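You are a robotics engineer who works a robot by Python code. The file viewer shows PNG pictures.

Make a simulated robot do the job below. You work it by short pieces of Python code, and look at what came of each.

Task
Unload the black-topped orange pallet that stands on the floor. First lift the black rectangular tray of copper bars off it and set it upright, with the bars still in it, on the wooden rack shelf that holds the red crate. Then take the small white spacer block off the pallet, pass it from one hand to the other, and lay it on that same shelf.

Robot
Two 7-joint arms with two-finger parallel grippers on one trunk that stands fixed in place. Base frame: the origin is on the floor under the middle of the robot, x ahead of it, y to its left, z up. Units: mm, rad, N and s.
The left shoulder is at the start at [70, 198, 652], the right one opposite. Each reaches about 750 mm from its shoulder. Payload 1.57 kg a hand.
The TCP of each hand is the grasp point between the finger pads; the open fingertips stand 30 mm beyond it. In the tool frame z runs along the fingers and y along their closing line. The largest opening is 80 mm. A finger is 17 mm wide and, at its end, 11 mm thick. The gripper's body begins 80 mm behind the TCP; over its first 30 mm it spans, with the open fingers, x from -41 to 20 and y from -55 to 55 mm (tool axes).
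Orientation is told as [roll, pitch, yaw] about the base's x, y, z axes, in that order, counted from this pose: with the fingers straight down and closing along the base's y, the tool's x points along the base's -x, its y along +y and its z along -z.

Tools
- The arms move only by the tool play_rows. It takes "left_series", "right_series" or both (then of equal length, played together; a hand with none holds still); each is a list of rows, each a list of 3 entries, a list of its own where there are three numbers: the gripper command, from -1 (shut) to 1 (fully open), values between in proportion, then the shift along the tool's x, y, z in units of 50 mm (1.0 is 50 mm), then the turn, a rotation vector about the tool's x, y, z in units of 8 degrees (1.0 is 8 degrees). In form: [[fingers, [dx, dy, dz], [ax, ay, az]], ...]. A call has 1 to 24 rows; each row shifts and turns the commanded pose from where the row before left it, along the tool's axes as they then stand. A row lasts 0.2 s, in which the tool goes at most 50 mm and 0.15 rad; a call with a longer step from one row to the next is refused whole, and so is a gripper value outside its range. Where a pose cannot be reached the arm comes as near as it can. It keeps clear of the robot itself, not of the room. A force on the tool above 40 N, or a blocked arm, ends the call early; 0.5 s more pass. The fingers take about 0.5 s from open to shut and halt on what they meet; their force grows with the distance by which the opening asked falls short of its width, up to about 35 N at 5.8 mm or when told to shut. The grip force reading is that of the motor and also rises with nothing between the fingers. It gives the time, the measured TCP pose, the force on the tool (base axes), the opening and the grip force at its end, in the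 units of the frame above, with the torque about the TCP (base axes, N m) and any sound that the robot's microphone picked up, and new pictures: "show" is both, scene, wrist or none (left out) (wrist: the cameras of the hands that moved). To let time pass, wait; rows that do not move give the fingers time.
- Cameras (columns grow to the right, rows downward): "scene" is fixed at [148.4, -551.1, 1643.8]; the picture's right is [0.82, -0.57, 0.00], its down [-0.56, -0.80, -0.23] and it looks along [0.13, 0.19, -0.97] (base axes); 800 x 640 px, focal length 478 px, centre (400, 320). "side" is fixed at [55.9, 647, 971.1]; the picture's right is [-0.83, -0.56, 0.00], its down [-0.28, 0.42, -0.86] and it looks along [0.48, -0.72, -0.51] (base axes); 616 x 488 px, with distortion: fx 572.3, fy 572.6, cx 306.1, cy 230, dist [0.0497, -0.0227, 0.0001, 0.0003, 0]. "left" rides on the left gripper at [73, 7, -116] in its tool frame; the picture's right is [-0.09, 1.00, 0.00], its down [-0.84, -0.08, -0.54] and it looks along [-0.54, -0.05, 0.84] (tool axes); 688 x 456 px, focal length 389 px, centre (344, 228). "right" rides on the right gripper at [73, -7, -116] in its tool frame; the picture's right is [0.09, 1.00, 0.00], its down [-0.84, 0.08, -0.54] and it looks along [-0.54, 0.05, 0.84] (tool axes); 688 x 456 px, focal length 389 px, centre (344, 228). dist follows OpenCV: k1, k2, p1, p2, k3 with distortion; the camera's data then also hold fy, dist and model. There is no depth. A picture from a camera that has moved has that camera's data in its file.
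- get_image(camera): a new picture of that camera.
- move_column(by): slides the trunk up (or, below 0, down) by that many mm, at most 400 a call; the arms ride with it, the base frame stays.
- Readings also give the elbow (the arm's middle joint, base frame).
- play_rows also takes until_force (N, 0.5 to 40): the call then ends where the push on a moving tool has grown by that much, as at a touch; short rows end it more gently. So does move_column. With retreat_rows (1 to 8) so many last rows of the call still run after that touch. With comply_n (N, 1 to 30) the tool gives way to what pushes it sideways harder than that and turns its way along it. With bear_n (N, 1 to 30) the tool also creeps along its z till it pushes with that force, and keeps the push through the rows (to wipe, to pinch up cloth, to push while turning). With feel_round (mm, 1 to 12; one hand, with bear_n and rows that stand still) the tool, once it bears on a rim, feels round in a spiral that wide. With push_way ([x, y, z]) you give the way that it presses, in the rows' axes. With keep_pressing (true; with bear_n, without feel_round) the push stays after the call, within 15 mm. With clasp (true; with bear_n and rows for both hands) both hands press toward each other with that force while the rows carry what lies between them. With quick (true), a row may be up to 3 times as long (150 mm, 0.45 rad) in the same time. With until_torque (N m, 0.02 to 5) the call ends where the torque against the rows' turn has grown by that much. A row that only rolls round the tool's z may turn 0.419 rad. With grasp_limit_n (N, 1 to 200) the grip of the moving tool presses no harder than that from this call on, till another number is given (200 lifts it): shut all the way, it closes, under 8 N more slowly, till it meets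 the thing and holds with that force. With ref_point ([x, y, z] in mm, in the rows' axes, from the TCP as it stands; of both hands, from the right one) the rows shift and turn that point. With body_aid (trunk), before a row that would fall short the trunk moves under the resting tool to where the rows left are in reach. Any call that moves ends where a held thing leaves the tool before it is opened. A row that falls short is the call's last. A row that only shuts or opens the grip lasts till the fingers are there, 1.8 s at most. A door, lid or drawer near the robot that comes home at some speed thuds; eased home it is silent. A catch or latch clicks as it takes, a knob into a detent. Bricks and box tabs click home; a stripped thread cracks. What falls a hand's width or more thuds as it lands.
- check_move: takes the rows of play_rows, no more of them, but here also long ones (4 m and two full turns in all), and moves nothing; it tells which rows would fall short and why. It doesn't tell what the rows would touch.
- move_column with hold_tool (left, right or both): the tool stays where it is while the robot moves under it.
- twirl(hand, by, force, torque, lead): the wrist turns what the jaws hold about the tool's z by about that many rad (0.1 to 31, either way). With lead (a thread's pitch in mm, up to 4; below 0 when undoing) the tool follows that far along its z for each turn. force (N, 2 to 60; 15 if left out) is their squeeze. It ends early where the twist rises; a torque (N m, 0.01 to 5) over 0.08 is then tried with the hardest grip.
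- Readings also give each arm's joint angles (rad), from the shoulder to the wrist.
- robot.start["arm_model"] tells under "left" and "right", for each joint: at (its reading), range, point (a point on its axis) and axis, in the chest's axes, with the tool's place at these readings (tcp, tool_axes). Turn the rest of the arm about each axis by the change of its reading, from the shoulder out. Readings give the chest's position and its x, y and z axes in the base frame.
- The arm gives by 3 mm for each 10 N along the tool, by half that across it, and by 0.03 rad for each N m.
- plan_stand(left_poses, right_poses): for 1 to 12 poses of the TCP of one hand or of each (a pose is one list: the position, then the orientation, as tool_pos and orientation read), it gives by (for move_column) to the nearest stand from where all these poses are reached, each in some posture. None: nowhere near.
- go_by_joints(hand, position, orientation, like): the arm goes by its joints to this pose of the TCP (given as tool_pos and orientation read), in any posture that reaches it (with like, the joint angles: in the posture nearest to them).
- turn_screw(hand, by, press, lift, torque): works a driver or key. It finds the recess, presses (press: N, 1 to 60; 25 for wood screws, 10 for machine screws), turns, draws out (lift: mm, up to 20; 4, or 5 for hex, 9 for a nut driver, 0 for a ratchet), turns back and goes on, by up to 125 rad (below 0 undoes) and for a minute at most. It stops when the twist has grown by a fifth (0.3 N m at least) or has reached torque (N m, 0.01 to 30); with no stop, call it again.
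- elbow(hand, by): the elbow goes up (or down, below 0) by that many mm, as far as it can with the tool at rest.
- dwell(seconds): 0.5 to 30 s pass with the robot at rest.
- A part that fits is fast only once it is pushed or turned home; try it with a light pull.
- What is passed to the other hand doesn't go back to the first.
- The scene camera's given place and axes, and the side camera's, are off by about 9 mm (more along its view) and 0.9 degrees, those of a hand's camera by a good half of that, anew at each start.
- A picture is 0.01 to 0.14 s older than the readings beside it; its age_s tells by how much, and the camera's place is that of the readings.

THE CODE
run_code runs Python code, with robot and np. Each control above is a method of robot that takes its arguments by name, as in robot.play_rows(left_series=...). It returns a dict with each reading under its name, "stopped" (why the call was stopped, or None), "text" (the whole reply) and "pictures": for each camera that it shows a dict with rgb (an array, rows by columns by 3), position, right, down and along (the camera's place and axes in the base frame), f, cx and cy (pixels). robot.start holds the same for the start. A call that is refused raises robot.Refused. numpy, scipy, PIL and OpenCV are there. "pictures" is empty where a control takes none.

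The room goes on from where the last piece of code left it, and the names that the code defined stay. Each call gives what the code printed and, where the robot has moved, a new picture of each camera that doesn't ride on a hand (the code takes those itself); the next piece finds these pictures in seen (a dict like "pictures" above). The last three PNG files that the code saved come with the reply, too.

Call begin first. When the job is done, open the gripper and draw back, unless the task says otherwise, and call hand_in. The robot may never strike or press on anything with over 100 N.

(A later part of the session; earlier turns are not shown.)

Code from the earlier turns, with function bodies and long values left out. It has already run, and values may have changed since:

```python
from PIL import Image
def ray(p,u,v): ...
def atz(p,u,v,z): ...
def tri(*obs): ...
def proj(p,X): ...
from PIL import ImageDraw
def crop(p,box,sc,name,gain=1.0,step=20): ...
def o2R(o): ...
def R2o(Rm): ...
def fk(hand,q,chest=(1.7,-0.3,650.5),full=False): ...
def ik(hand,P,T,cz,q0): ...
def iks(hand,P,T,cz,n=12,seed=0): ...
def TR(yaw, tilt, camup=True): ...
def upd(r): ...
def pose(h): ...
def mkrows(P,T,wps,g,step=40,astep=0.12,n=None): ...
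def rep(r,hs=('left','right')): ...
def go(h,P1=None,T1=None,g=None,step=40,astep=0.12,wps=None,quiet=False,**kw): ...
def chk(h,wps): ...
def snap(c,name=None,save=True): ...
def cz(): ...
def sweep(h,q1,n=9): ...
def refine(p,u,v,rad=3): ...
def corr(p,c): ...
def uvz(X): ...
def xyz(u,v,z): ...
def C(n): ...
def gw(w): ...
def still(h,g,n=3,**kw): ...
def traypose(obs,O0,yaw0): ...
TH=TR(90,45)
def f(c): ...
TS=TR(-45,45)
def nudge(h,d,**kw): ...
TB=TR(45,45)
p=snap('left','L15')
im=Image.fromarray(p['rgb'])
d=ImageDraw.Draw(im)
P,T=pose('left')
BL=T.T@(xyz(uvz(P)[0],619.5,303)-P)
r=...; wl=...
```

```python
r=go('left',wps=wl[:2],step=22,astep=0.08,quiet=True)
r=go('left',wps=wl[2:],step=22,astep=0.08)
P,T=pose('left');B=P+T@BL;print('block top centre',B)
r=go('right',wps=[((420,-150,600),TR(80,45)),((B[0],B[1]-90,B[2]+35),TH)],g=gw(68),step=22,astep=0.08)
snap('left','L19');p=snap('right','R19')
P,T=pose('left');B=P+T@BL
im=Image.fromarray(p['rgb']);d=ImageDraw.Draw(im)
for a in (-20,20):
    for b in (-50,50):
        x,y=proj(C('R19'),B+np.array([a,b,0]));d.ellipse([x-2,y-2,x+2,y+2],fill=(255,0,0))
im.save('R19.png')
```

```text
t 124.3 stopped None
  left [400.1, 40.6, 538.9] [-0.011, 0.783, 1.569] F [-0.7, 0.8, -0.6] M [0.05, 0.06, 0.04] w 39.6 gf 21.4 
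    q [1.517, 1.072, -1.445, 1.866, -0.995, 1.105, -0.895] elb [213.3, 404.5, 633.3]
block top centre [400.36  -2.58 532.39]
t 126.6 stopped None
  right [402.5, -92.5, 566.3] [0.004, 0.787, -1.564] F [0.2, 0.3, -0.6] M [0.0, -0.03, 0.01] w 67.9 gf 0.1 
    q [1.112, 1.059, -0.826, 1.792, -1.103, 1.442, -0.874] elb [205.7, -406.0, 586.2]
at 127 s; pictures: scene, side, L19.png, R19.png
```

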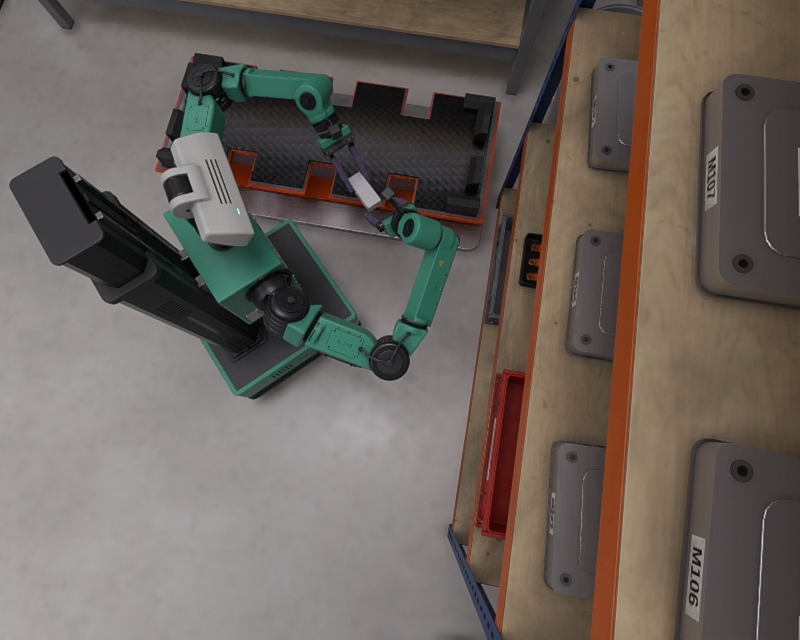

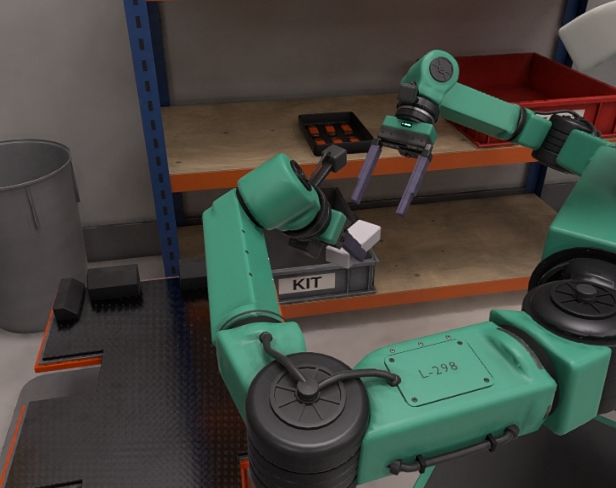

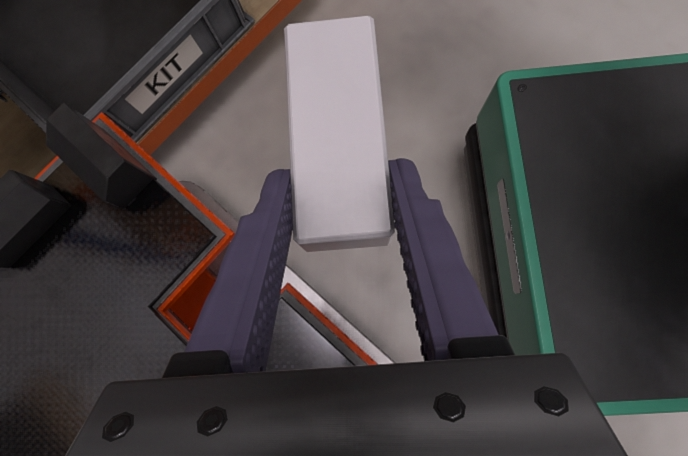

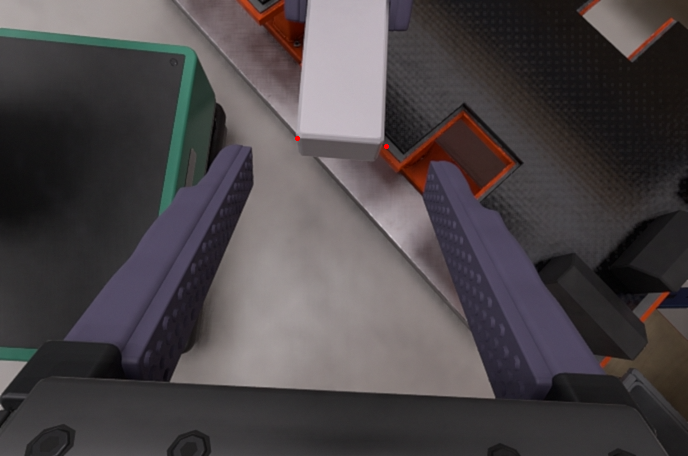

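```python
r=go('right',(B[0]+0.5,B[1]-40,B[2]+7),TH,step=6,until_force=3)
snap('right','R20');
if not r['stopped']:
    r=still('right',-1,6,grasp_limit_n=25);rep(r,('left',))
    snap('right','R21');
```

```text
t 129.3 stopped None
  right [397.9, -42.8, 540.6] [-0.006, 0.783, -1.57] F [0.8, -0.5, 0.1] M [0.01, -0.01, -0.02] w 67.9 gf 0.0 
    q [1.105, 0.942, -0.899, 1.834, -1.216, 1.344, -0.775] elb [225.9, -389.2, 573.7]
  ERR 3.3 0.007 t: 129.3
left_tool_pos: [400.1, 40.9, 538.5]
left_orientation: [-0.009, 0.783, 1.569]
left_ft_force: [-0.2, 0.1, -1.4]
left_moment: [0.06, 0.01, -0.05]
left_width: 39.6
left_grasp_force: 21.2
left_joint angles: [1.499, 1.065, -1.401, 1.861, -1.004, 1.129, -0.876]
left_elbow: [214.1, 403.1, 623.2]
right_tool_pos: [397.9, -42.8, 540.6]
right_orientation: [-0.006, 0.783, -1.57]
right_ft_force: [0.8, 
t 131.6 stopped None
  right [398.4, -42.8, 540.9] [-0.006, 0.782, -1.578] F [2.8, 0.1, 0.9] M [0.01, 0.02, -0.03] w 39.4 gf 21.4 
    q [1.107, 0.941, -0.899, 1.834, -1.22, 1.344, -0.768] elb [225.9, -389.2, 573.7]
t 131.6 stopped None
  left [398.9, 41.1, 538.7] [-0.005, 0.784, 1.562] F [-2.5, -0.1, -0.6] M [-0.01, -0.03, -0.2] w 39.6 gf 21.9 
    q [1.499, 1.063, -1.401, 1.859, -0.998, 1.136, -0.883] elb [215.9, 403.4, 621.3]
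at 132 s; pictures: scene, side, R20.png, R21.png
```

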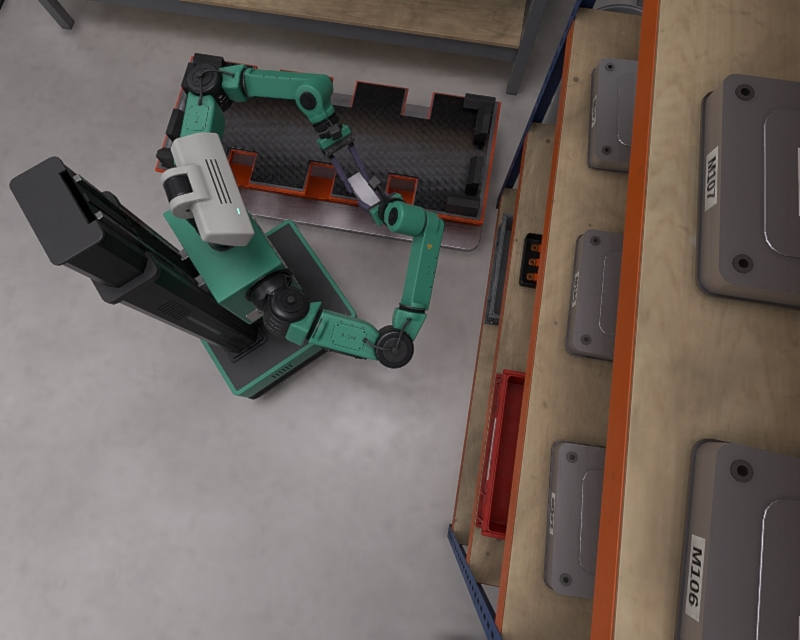

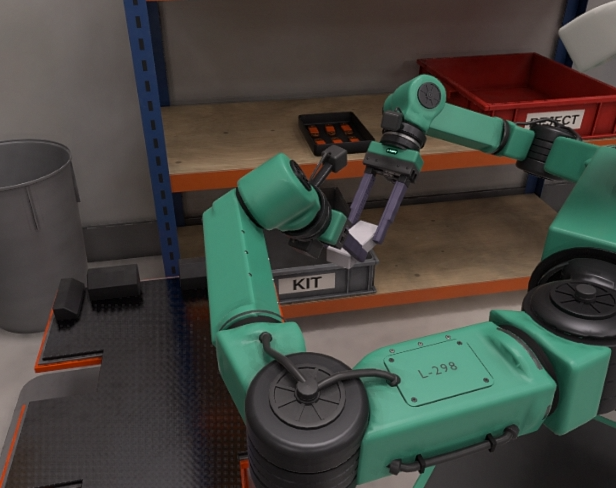

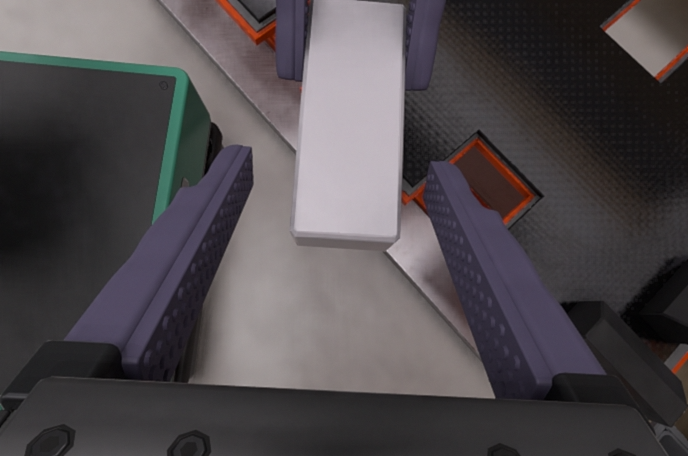

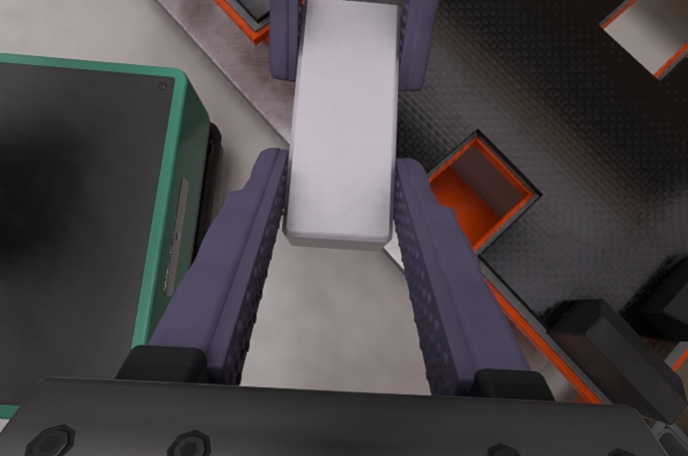

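```python
r=upd(robot.dwell(seconds=0.5))
r=still('left',gw(70),4)
P,T=pose('left')
r=go('left',P+np.array([0,55,40]),T,step=12,until_force=4,quiet=True)
if not r['stopped']:
    r=go('left',(390,220,620),TR(-70,45),g=1,step=30,quiet=True)
r=upd(robot.dwell(seconds=0.6));rep(r);print(r['right_mean force'])
snap('right','R22');
wr=[((430,-150,565),TR(60,45)),((440,-230,575),TR(25,45)),((440,-300,575),TR(-10,45)),(xyz(590,20,565),TS),(xyz(750,5,535),TS),(xyz(750,5,503),TS)]
chk('right',wr)
```

```text
t 133.3 stopped None
  left [400.2, 41.5, 537.9] [-0.003, 0.784, 1.573] F [1.3, 0.5, 0.0] M [-0.04, 0.03, 0.02] w 69.5 gf 0.0 
    q [1.501, 1.061, -1.401, 1.857, -1.002, 1.133, -0.874] elb [217.4, 404.8, 623.5]
  ERR 4.0 0.004 t: 138.0
left_tool_pos: [386.5, 221.5, 618.9]
left_orientation: [0.005, 0.787, 1.925]
left_ft_force: [0.3, 0.0, 0.1]
left_moment: [0.01, -0.01, 0.04]
left_width: 79.5
left_grasp_force: 0.0
left_joint angles: [1.576, 1.576, -1.204, 1.833, -0.85, 1.429, -0.874]
left_elbow: [96.6, 447.3, 635.8]
right_tool_pos: [397.7, -42.6, 540.7]
right_orientation: [-0.008, 0.778, -1.579]
right_ft_force: [-0.3, 0.3
t 138.6 stopped None
  left [386.6, 221.0, 618.7] [0.006, 0.787, 1.923] F [0.8, -0.1, -0.4] M [0.02, -0.03, -0.03] w 79.5 gf 0.1 
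    q [1.576, 1.574, -1.204, 1.833, -0.852, 1.431, -0.874] elb [96.6, 447.3, 635.8]
  right [397.6, -42.4, 540.8] [-0.008, 0.778, -1.579] F [-0.4, 0.3, 0.6] M [-0.05, 0.0, -0.01] w 39.4 gf 20.9 
    q [1.121, 0.934, -0.892, 1.829, -1.216, 1.36, -0.756] elb [225.1, -384.5, 568.3]
[-0.16, -0.27, 0.0]
every row is in reach
at 139 s; pictures: scene, side, R22.png
```

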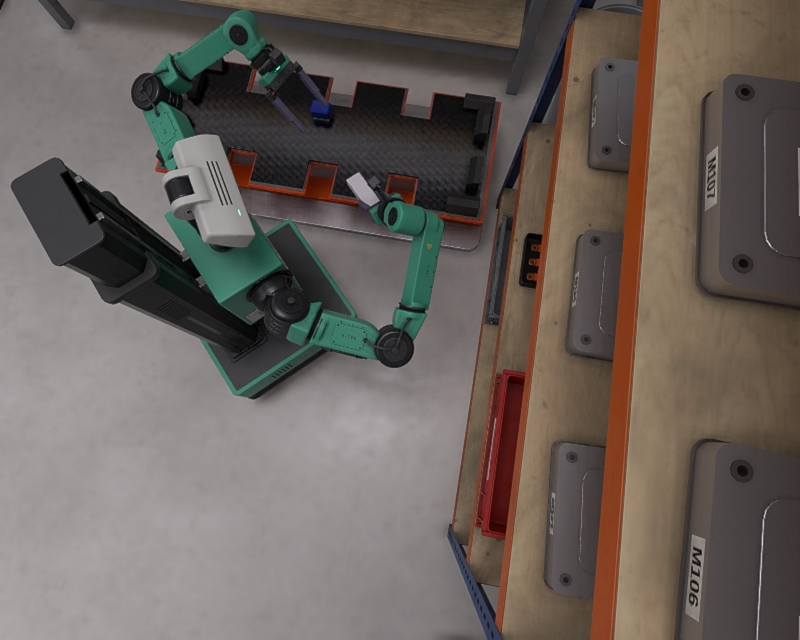

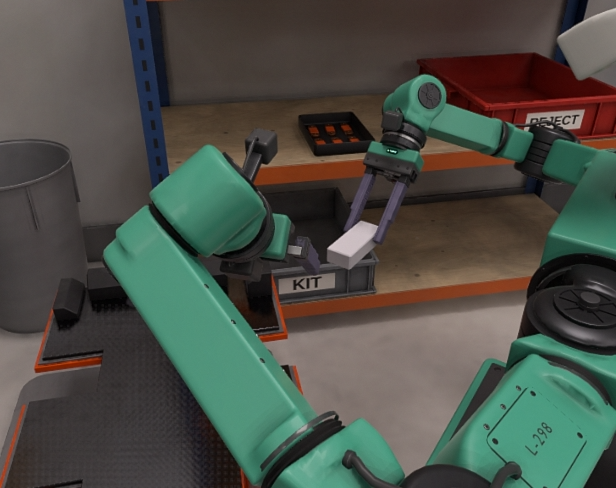

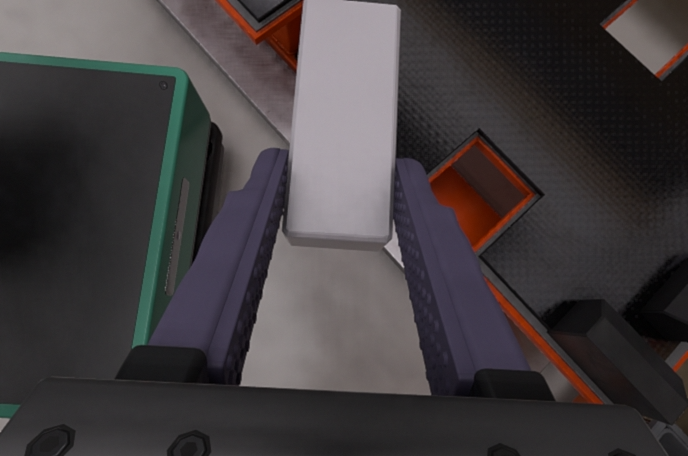

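```python
r=go('right',wps=wr[:2],step=22,astep=0.08,quiet=True)
if not r['stopped']: r=go('right',wps=wr[2:4],step=22,astep=0.08,quiet=True)
snap('right','R23');
if not r['stopped']: r=go('right',wps=wr[4:5],step=14)
print(uvz(pose('right')[0]))
snap('right','R24');
```

```text
t 148.4 stopped None
  right [533.1, -527.3, 535.7] [0.008, 0.784, 2.358] F [-0.7, -1.0, -0.7] M [0.02, 0.05, -0.04] w 39.4 gf 21.2 
    q [0.991, 1.293, -0.552, 1.393, -2.339, 1.386, 0.691] elb [151.9, -434.7, 601.1]
[749.82   4.1  535.7 ]
at 148 s; pictures: scene, side, R23.png, R24.png
```

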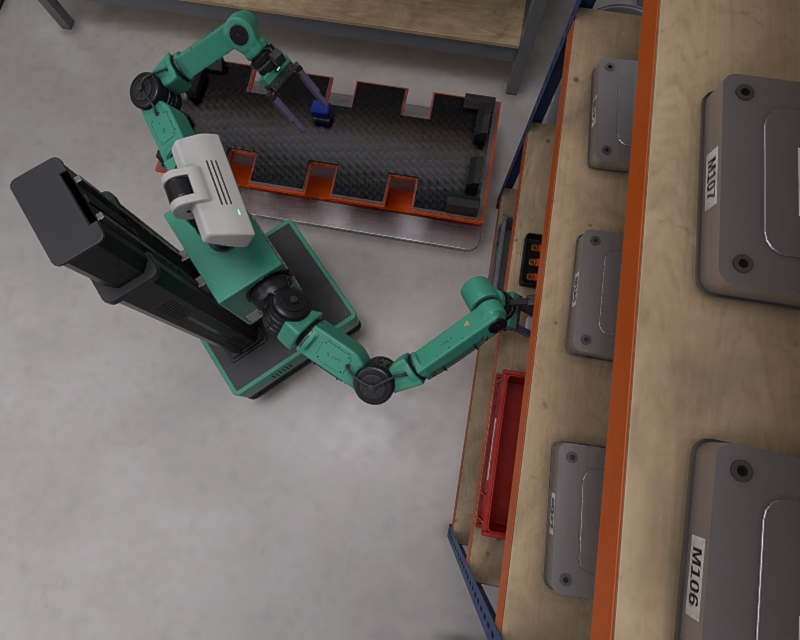

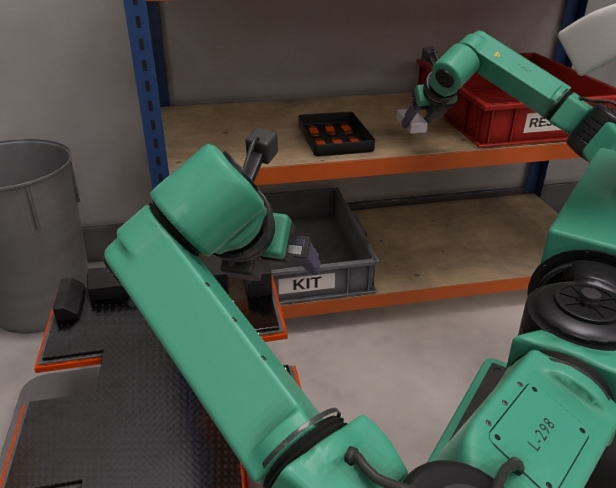

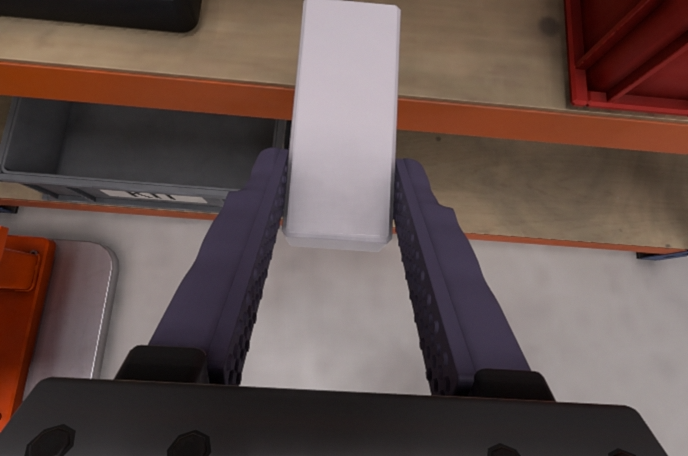

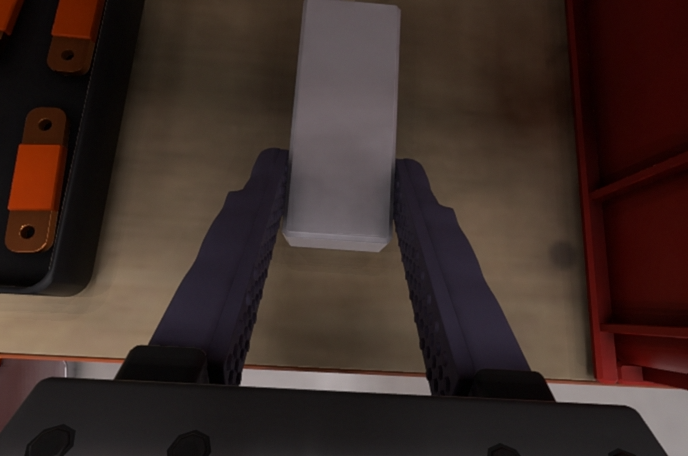

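```python
r=go('right',xyz(750,4,501),TS,step=2.5,until_force=3)
print(uvz(pose('right')[0]))
r=upd(robot.dwell(seconds=0.8));print(r['right_mean force'],r['right_moment'],r['right_tool_pos'])
snap('right','R25');
```

```text
t 151.6 stopped stopped in row 14 (right hand): the force on the tool changed by as much as was asked; the commanded pose now lies on the row's line, as far along as the tool got
  right [533.3, -526.3, 507.0] [0.006, 0.784, 2.356] F [-0.3, 0.3, -0.9] M [0.06, 0.03, 0.0] w 39.4 gf 20.7 
    q [0.915, 1.319, -0.571, 1.412, -2.325, 1.311, 0.747] elb [143.2, -435.5, 601.4]
  ERR 6.1 0.006 t: 151.6
left_tool_pos: [387.3, 220.4, 619.7]
left_orientation: [0.005, 0.786, 1.922]
left_ft_force: [-0.1, 0.6, 0.2]
left_moment: [0.0, 0.0, -0.01]
left_width: 79.5
left_grasp_force: 0.1
left_joint angles: [1.569, 1.58, -1.211, 1.84, -0.852, 1.421, -0.883]
left_elbow: [95.5, 448.6, 639.0]
right_tool_pos: [533.3, -526.3, 507.0]
right_orientation: [0.006, 0.784, 2.356]
right_ft_force: [-0.3, 0.3, -
[749.25   4.95 507.  ]
[0.17, -0.36, 0.13] [0.06, 0.01, 0.01] [533.2, -526.3, 507.0]
at 152 s; pictures: scene, side, R25.png
```

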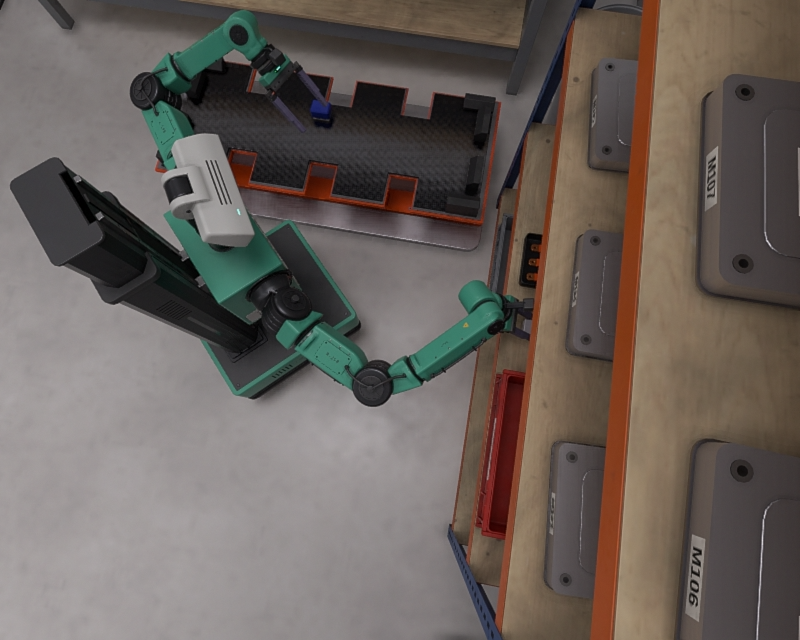

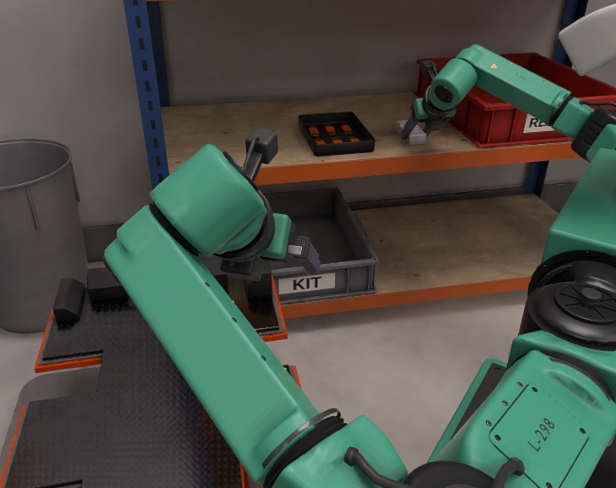

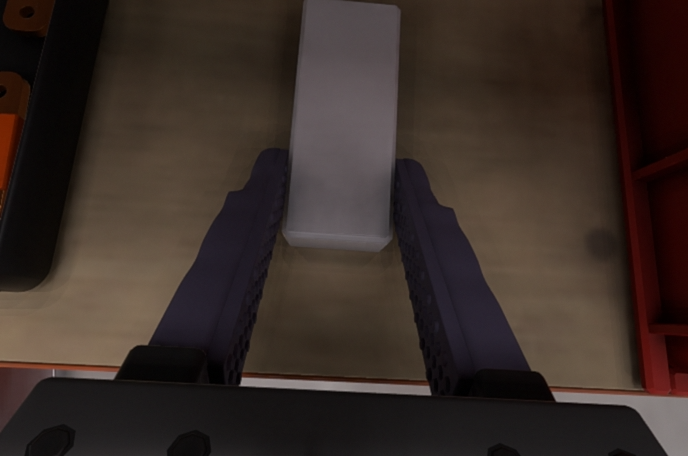

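```python
r=still('right',gw(48),2)
r=still('right',gw(70),3)
P,T=pose('right')
r=go('right',P+xyz(-30,0,45),T,step=10,until_force=4,quiet=True)
if not r['stopped']:
    r=go('right',xyz(630,70,610),TR(-45,62),g=1,step=22,quiet=True)
    snap('right','R26')
    r=go('right',wps=[(xyz(540,90,620),TR(-30,55)),((440,-230,630),TR(20,45))],quiet=True)
r=upd(robot.dwell(seconds=2));rep(r)
p=robot.get_image(camera='side')['pictures']['side'];crop(p,(270,40,616,200),3.4,'a.png',1.3,40)
```

```text
t 153.2 stopped None
  right [533.8, -526.4, 507.1] [0.008, 0.786, 2.356] F [0.2, 0.2, -0.1] M [0.01, -0.01, 0.01] w 47.3 gf 0.1 
    q [0.918, 1.316, -0.571, 1.408, -2.327, 1.312, 0.745] elb [146.6, -436.8, 601.6]
t 154.2 stopped None
  right [533.4, -525.9, 506.9] [0.005, 0.793, 2.355] F [-0.3, -0.1, -0.4] M [0.02, 0.03, -0.01] w 69.7 gf 0.1 
    q [0.911, 1.323, -0.572, 1.419, -2.328, 1.306, 0.756] elb [144.9, -438.7, 601.4]
  ERR 4.3 0.005 t: 158.4
left_tool_pos: [387.2, 220.5, 619.7]
left_orientation: [0.005, 0.786, 1.922]
left_ft_force: [-0.6, -0.4, -0.5]
left_moment: [-0.02, -0.01, -0.03]
left_width: 79.5
left_grasp_force: 0.1
left_joint angles: [1.569, 1.58, -1.211, 1.84, -0.852, 1.421, -0.883]
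left_elbow: [95.5, 448.6, 639.0]
right_tool_pos: [491.8, -398.7, 610.8]
right_orientation: [-0.003, 1.082, 2.358]
right_ft_force: [0.0, 
t 163.6 stopped None
  left [387.2, 220.6, 619.7] [0.005, 0.786, 1.922] F [-0.1, 0.0, 0.0] M [-0.01, 0.0, -0.02] w 79.5 gf 0.1 
    q [1.567, 1.58, -1.211, 1.838, -0.852, 1.421, -0.883] elb [95.5, 448.6, 639.0]
  right [442.1, -230.7, 631.7] [-0.004, 0.787, -2.795] F [0.6, 0.5, 0.1] M [0.0, 0.02, 0.01] w 79.6 gf 0.1 
    q [0.974, 1.414, -0.349, 2.019, -1.545, 1.407, 0.223] elb [123.0, -444.0, 623.0]
at 164 s; pictures: scene, side, R26.png, a.png
```

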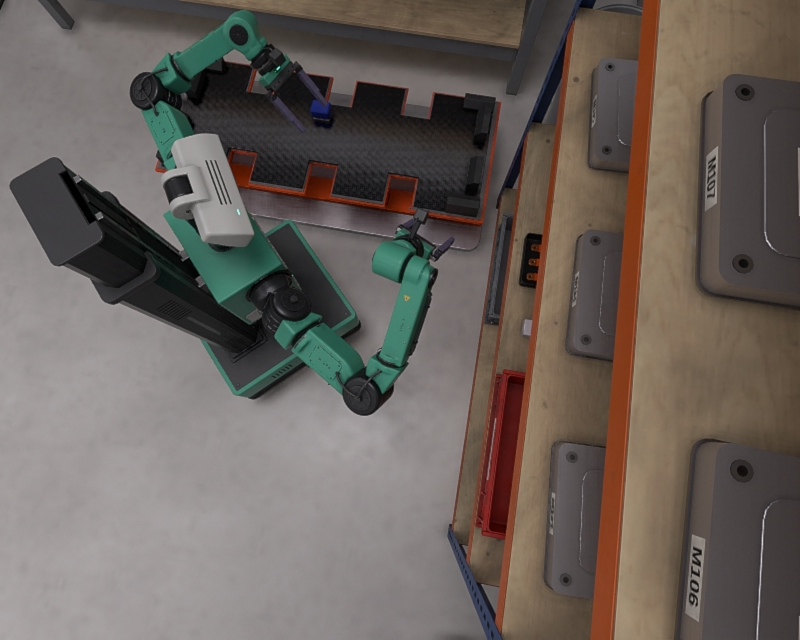

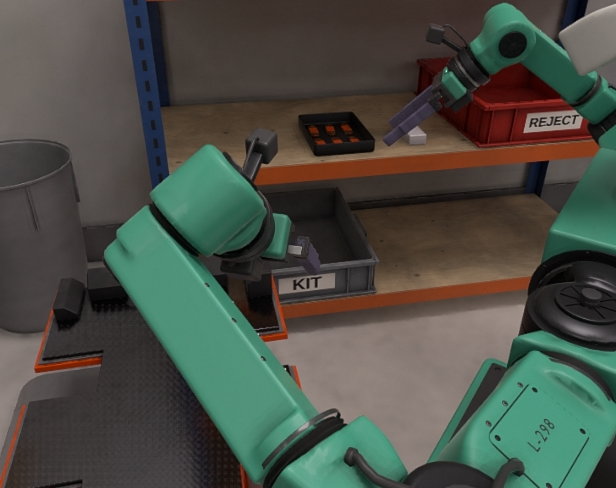

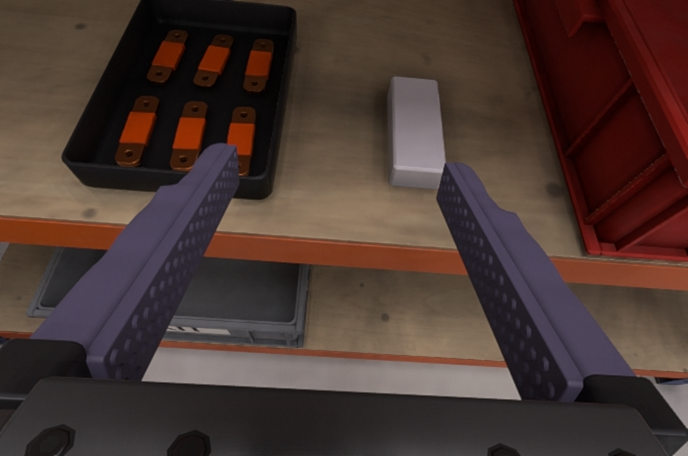

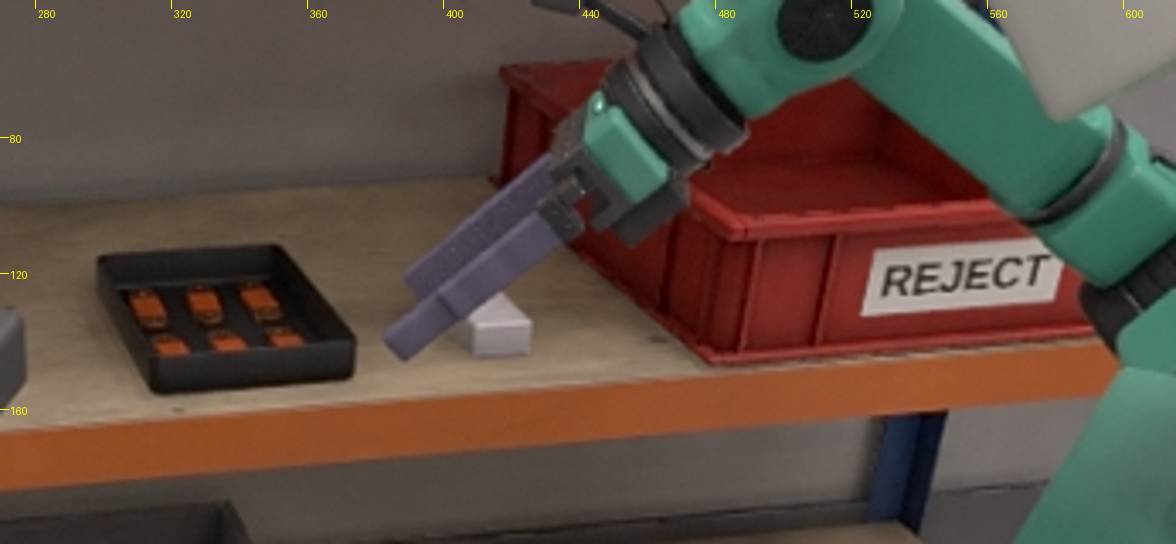

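Request:
hand_in()

```text
Handed in.
```

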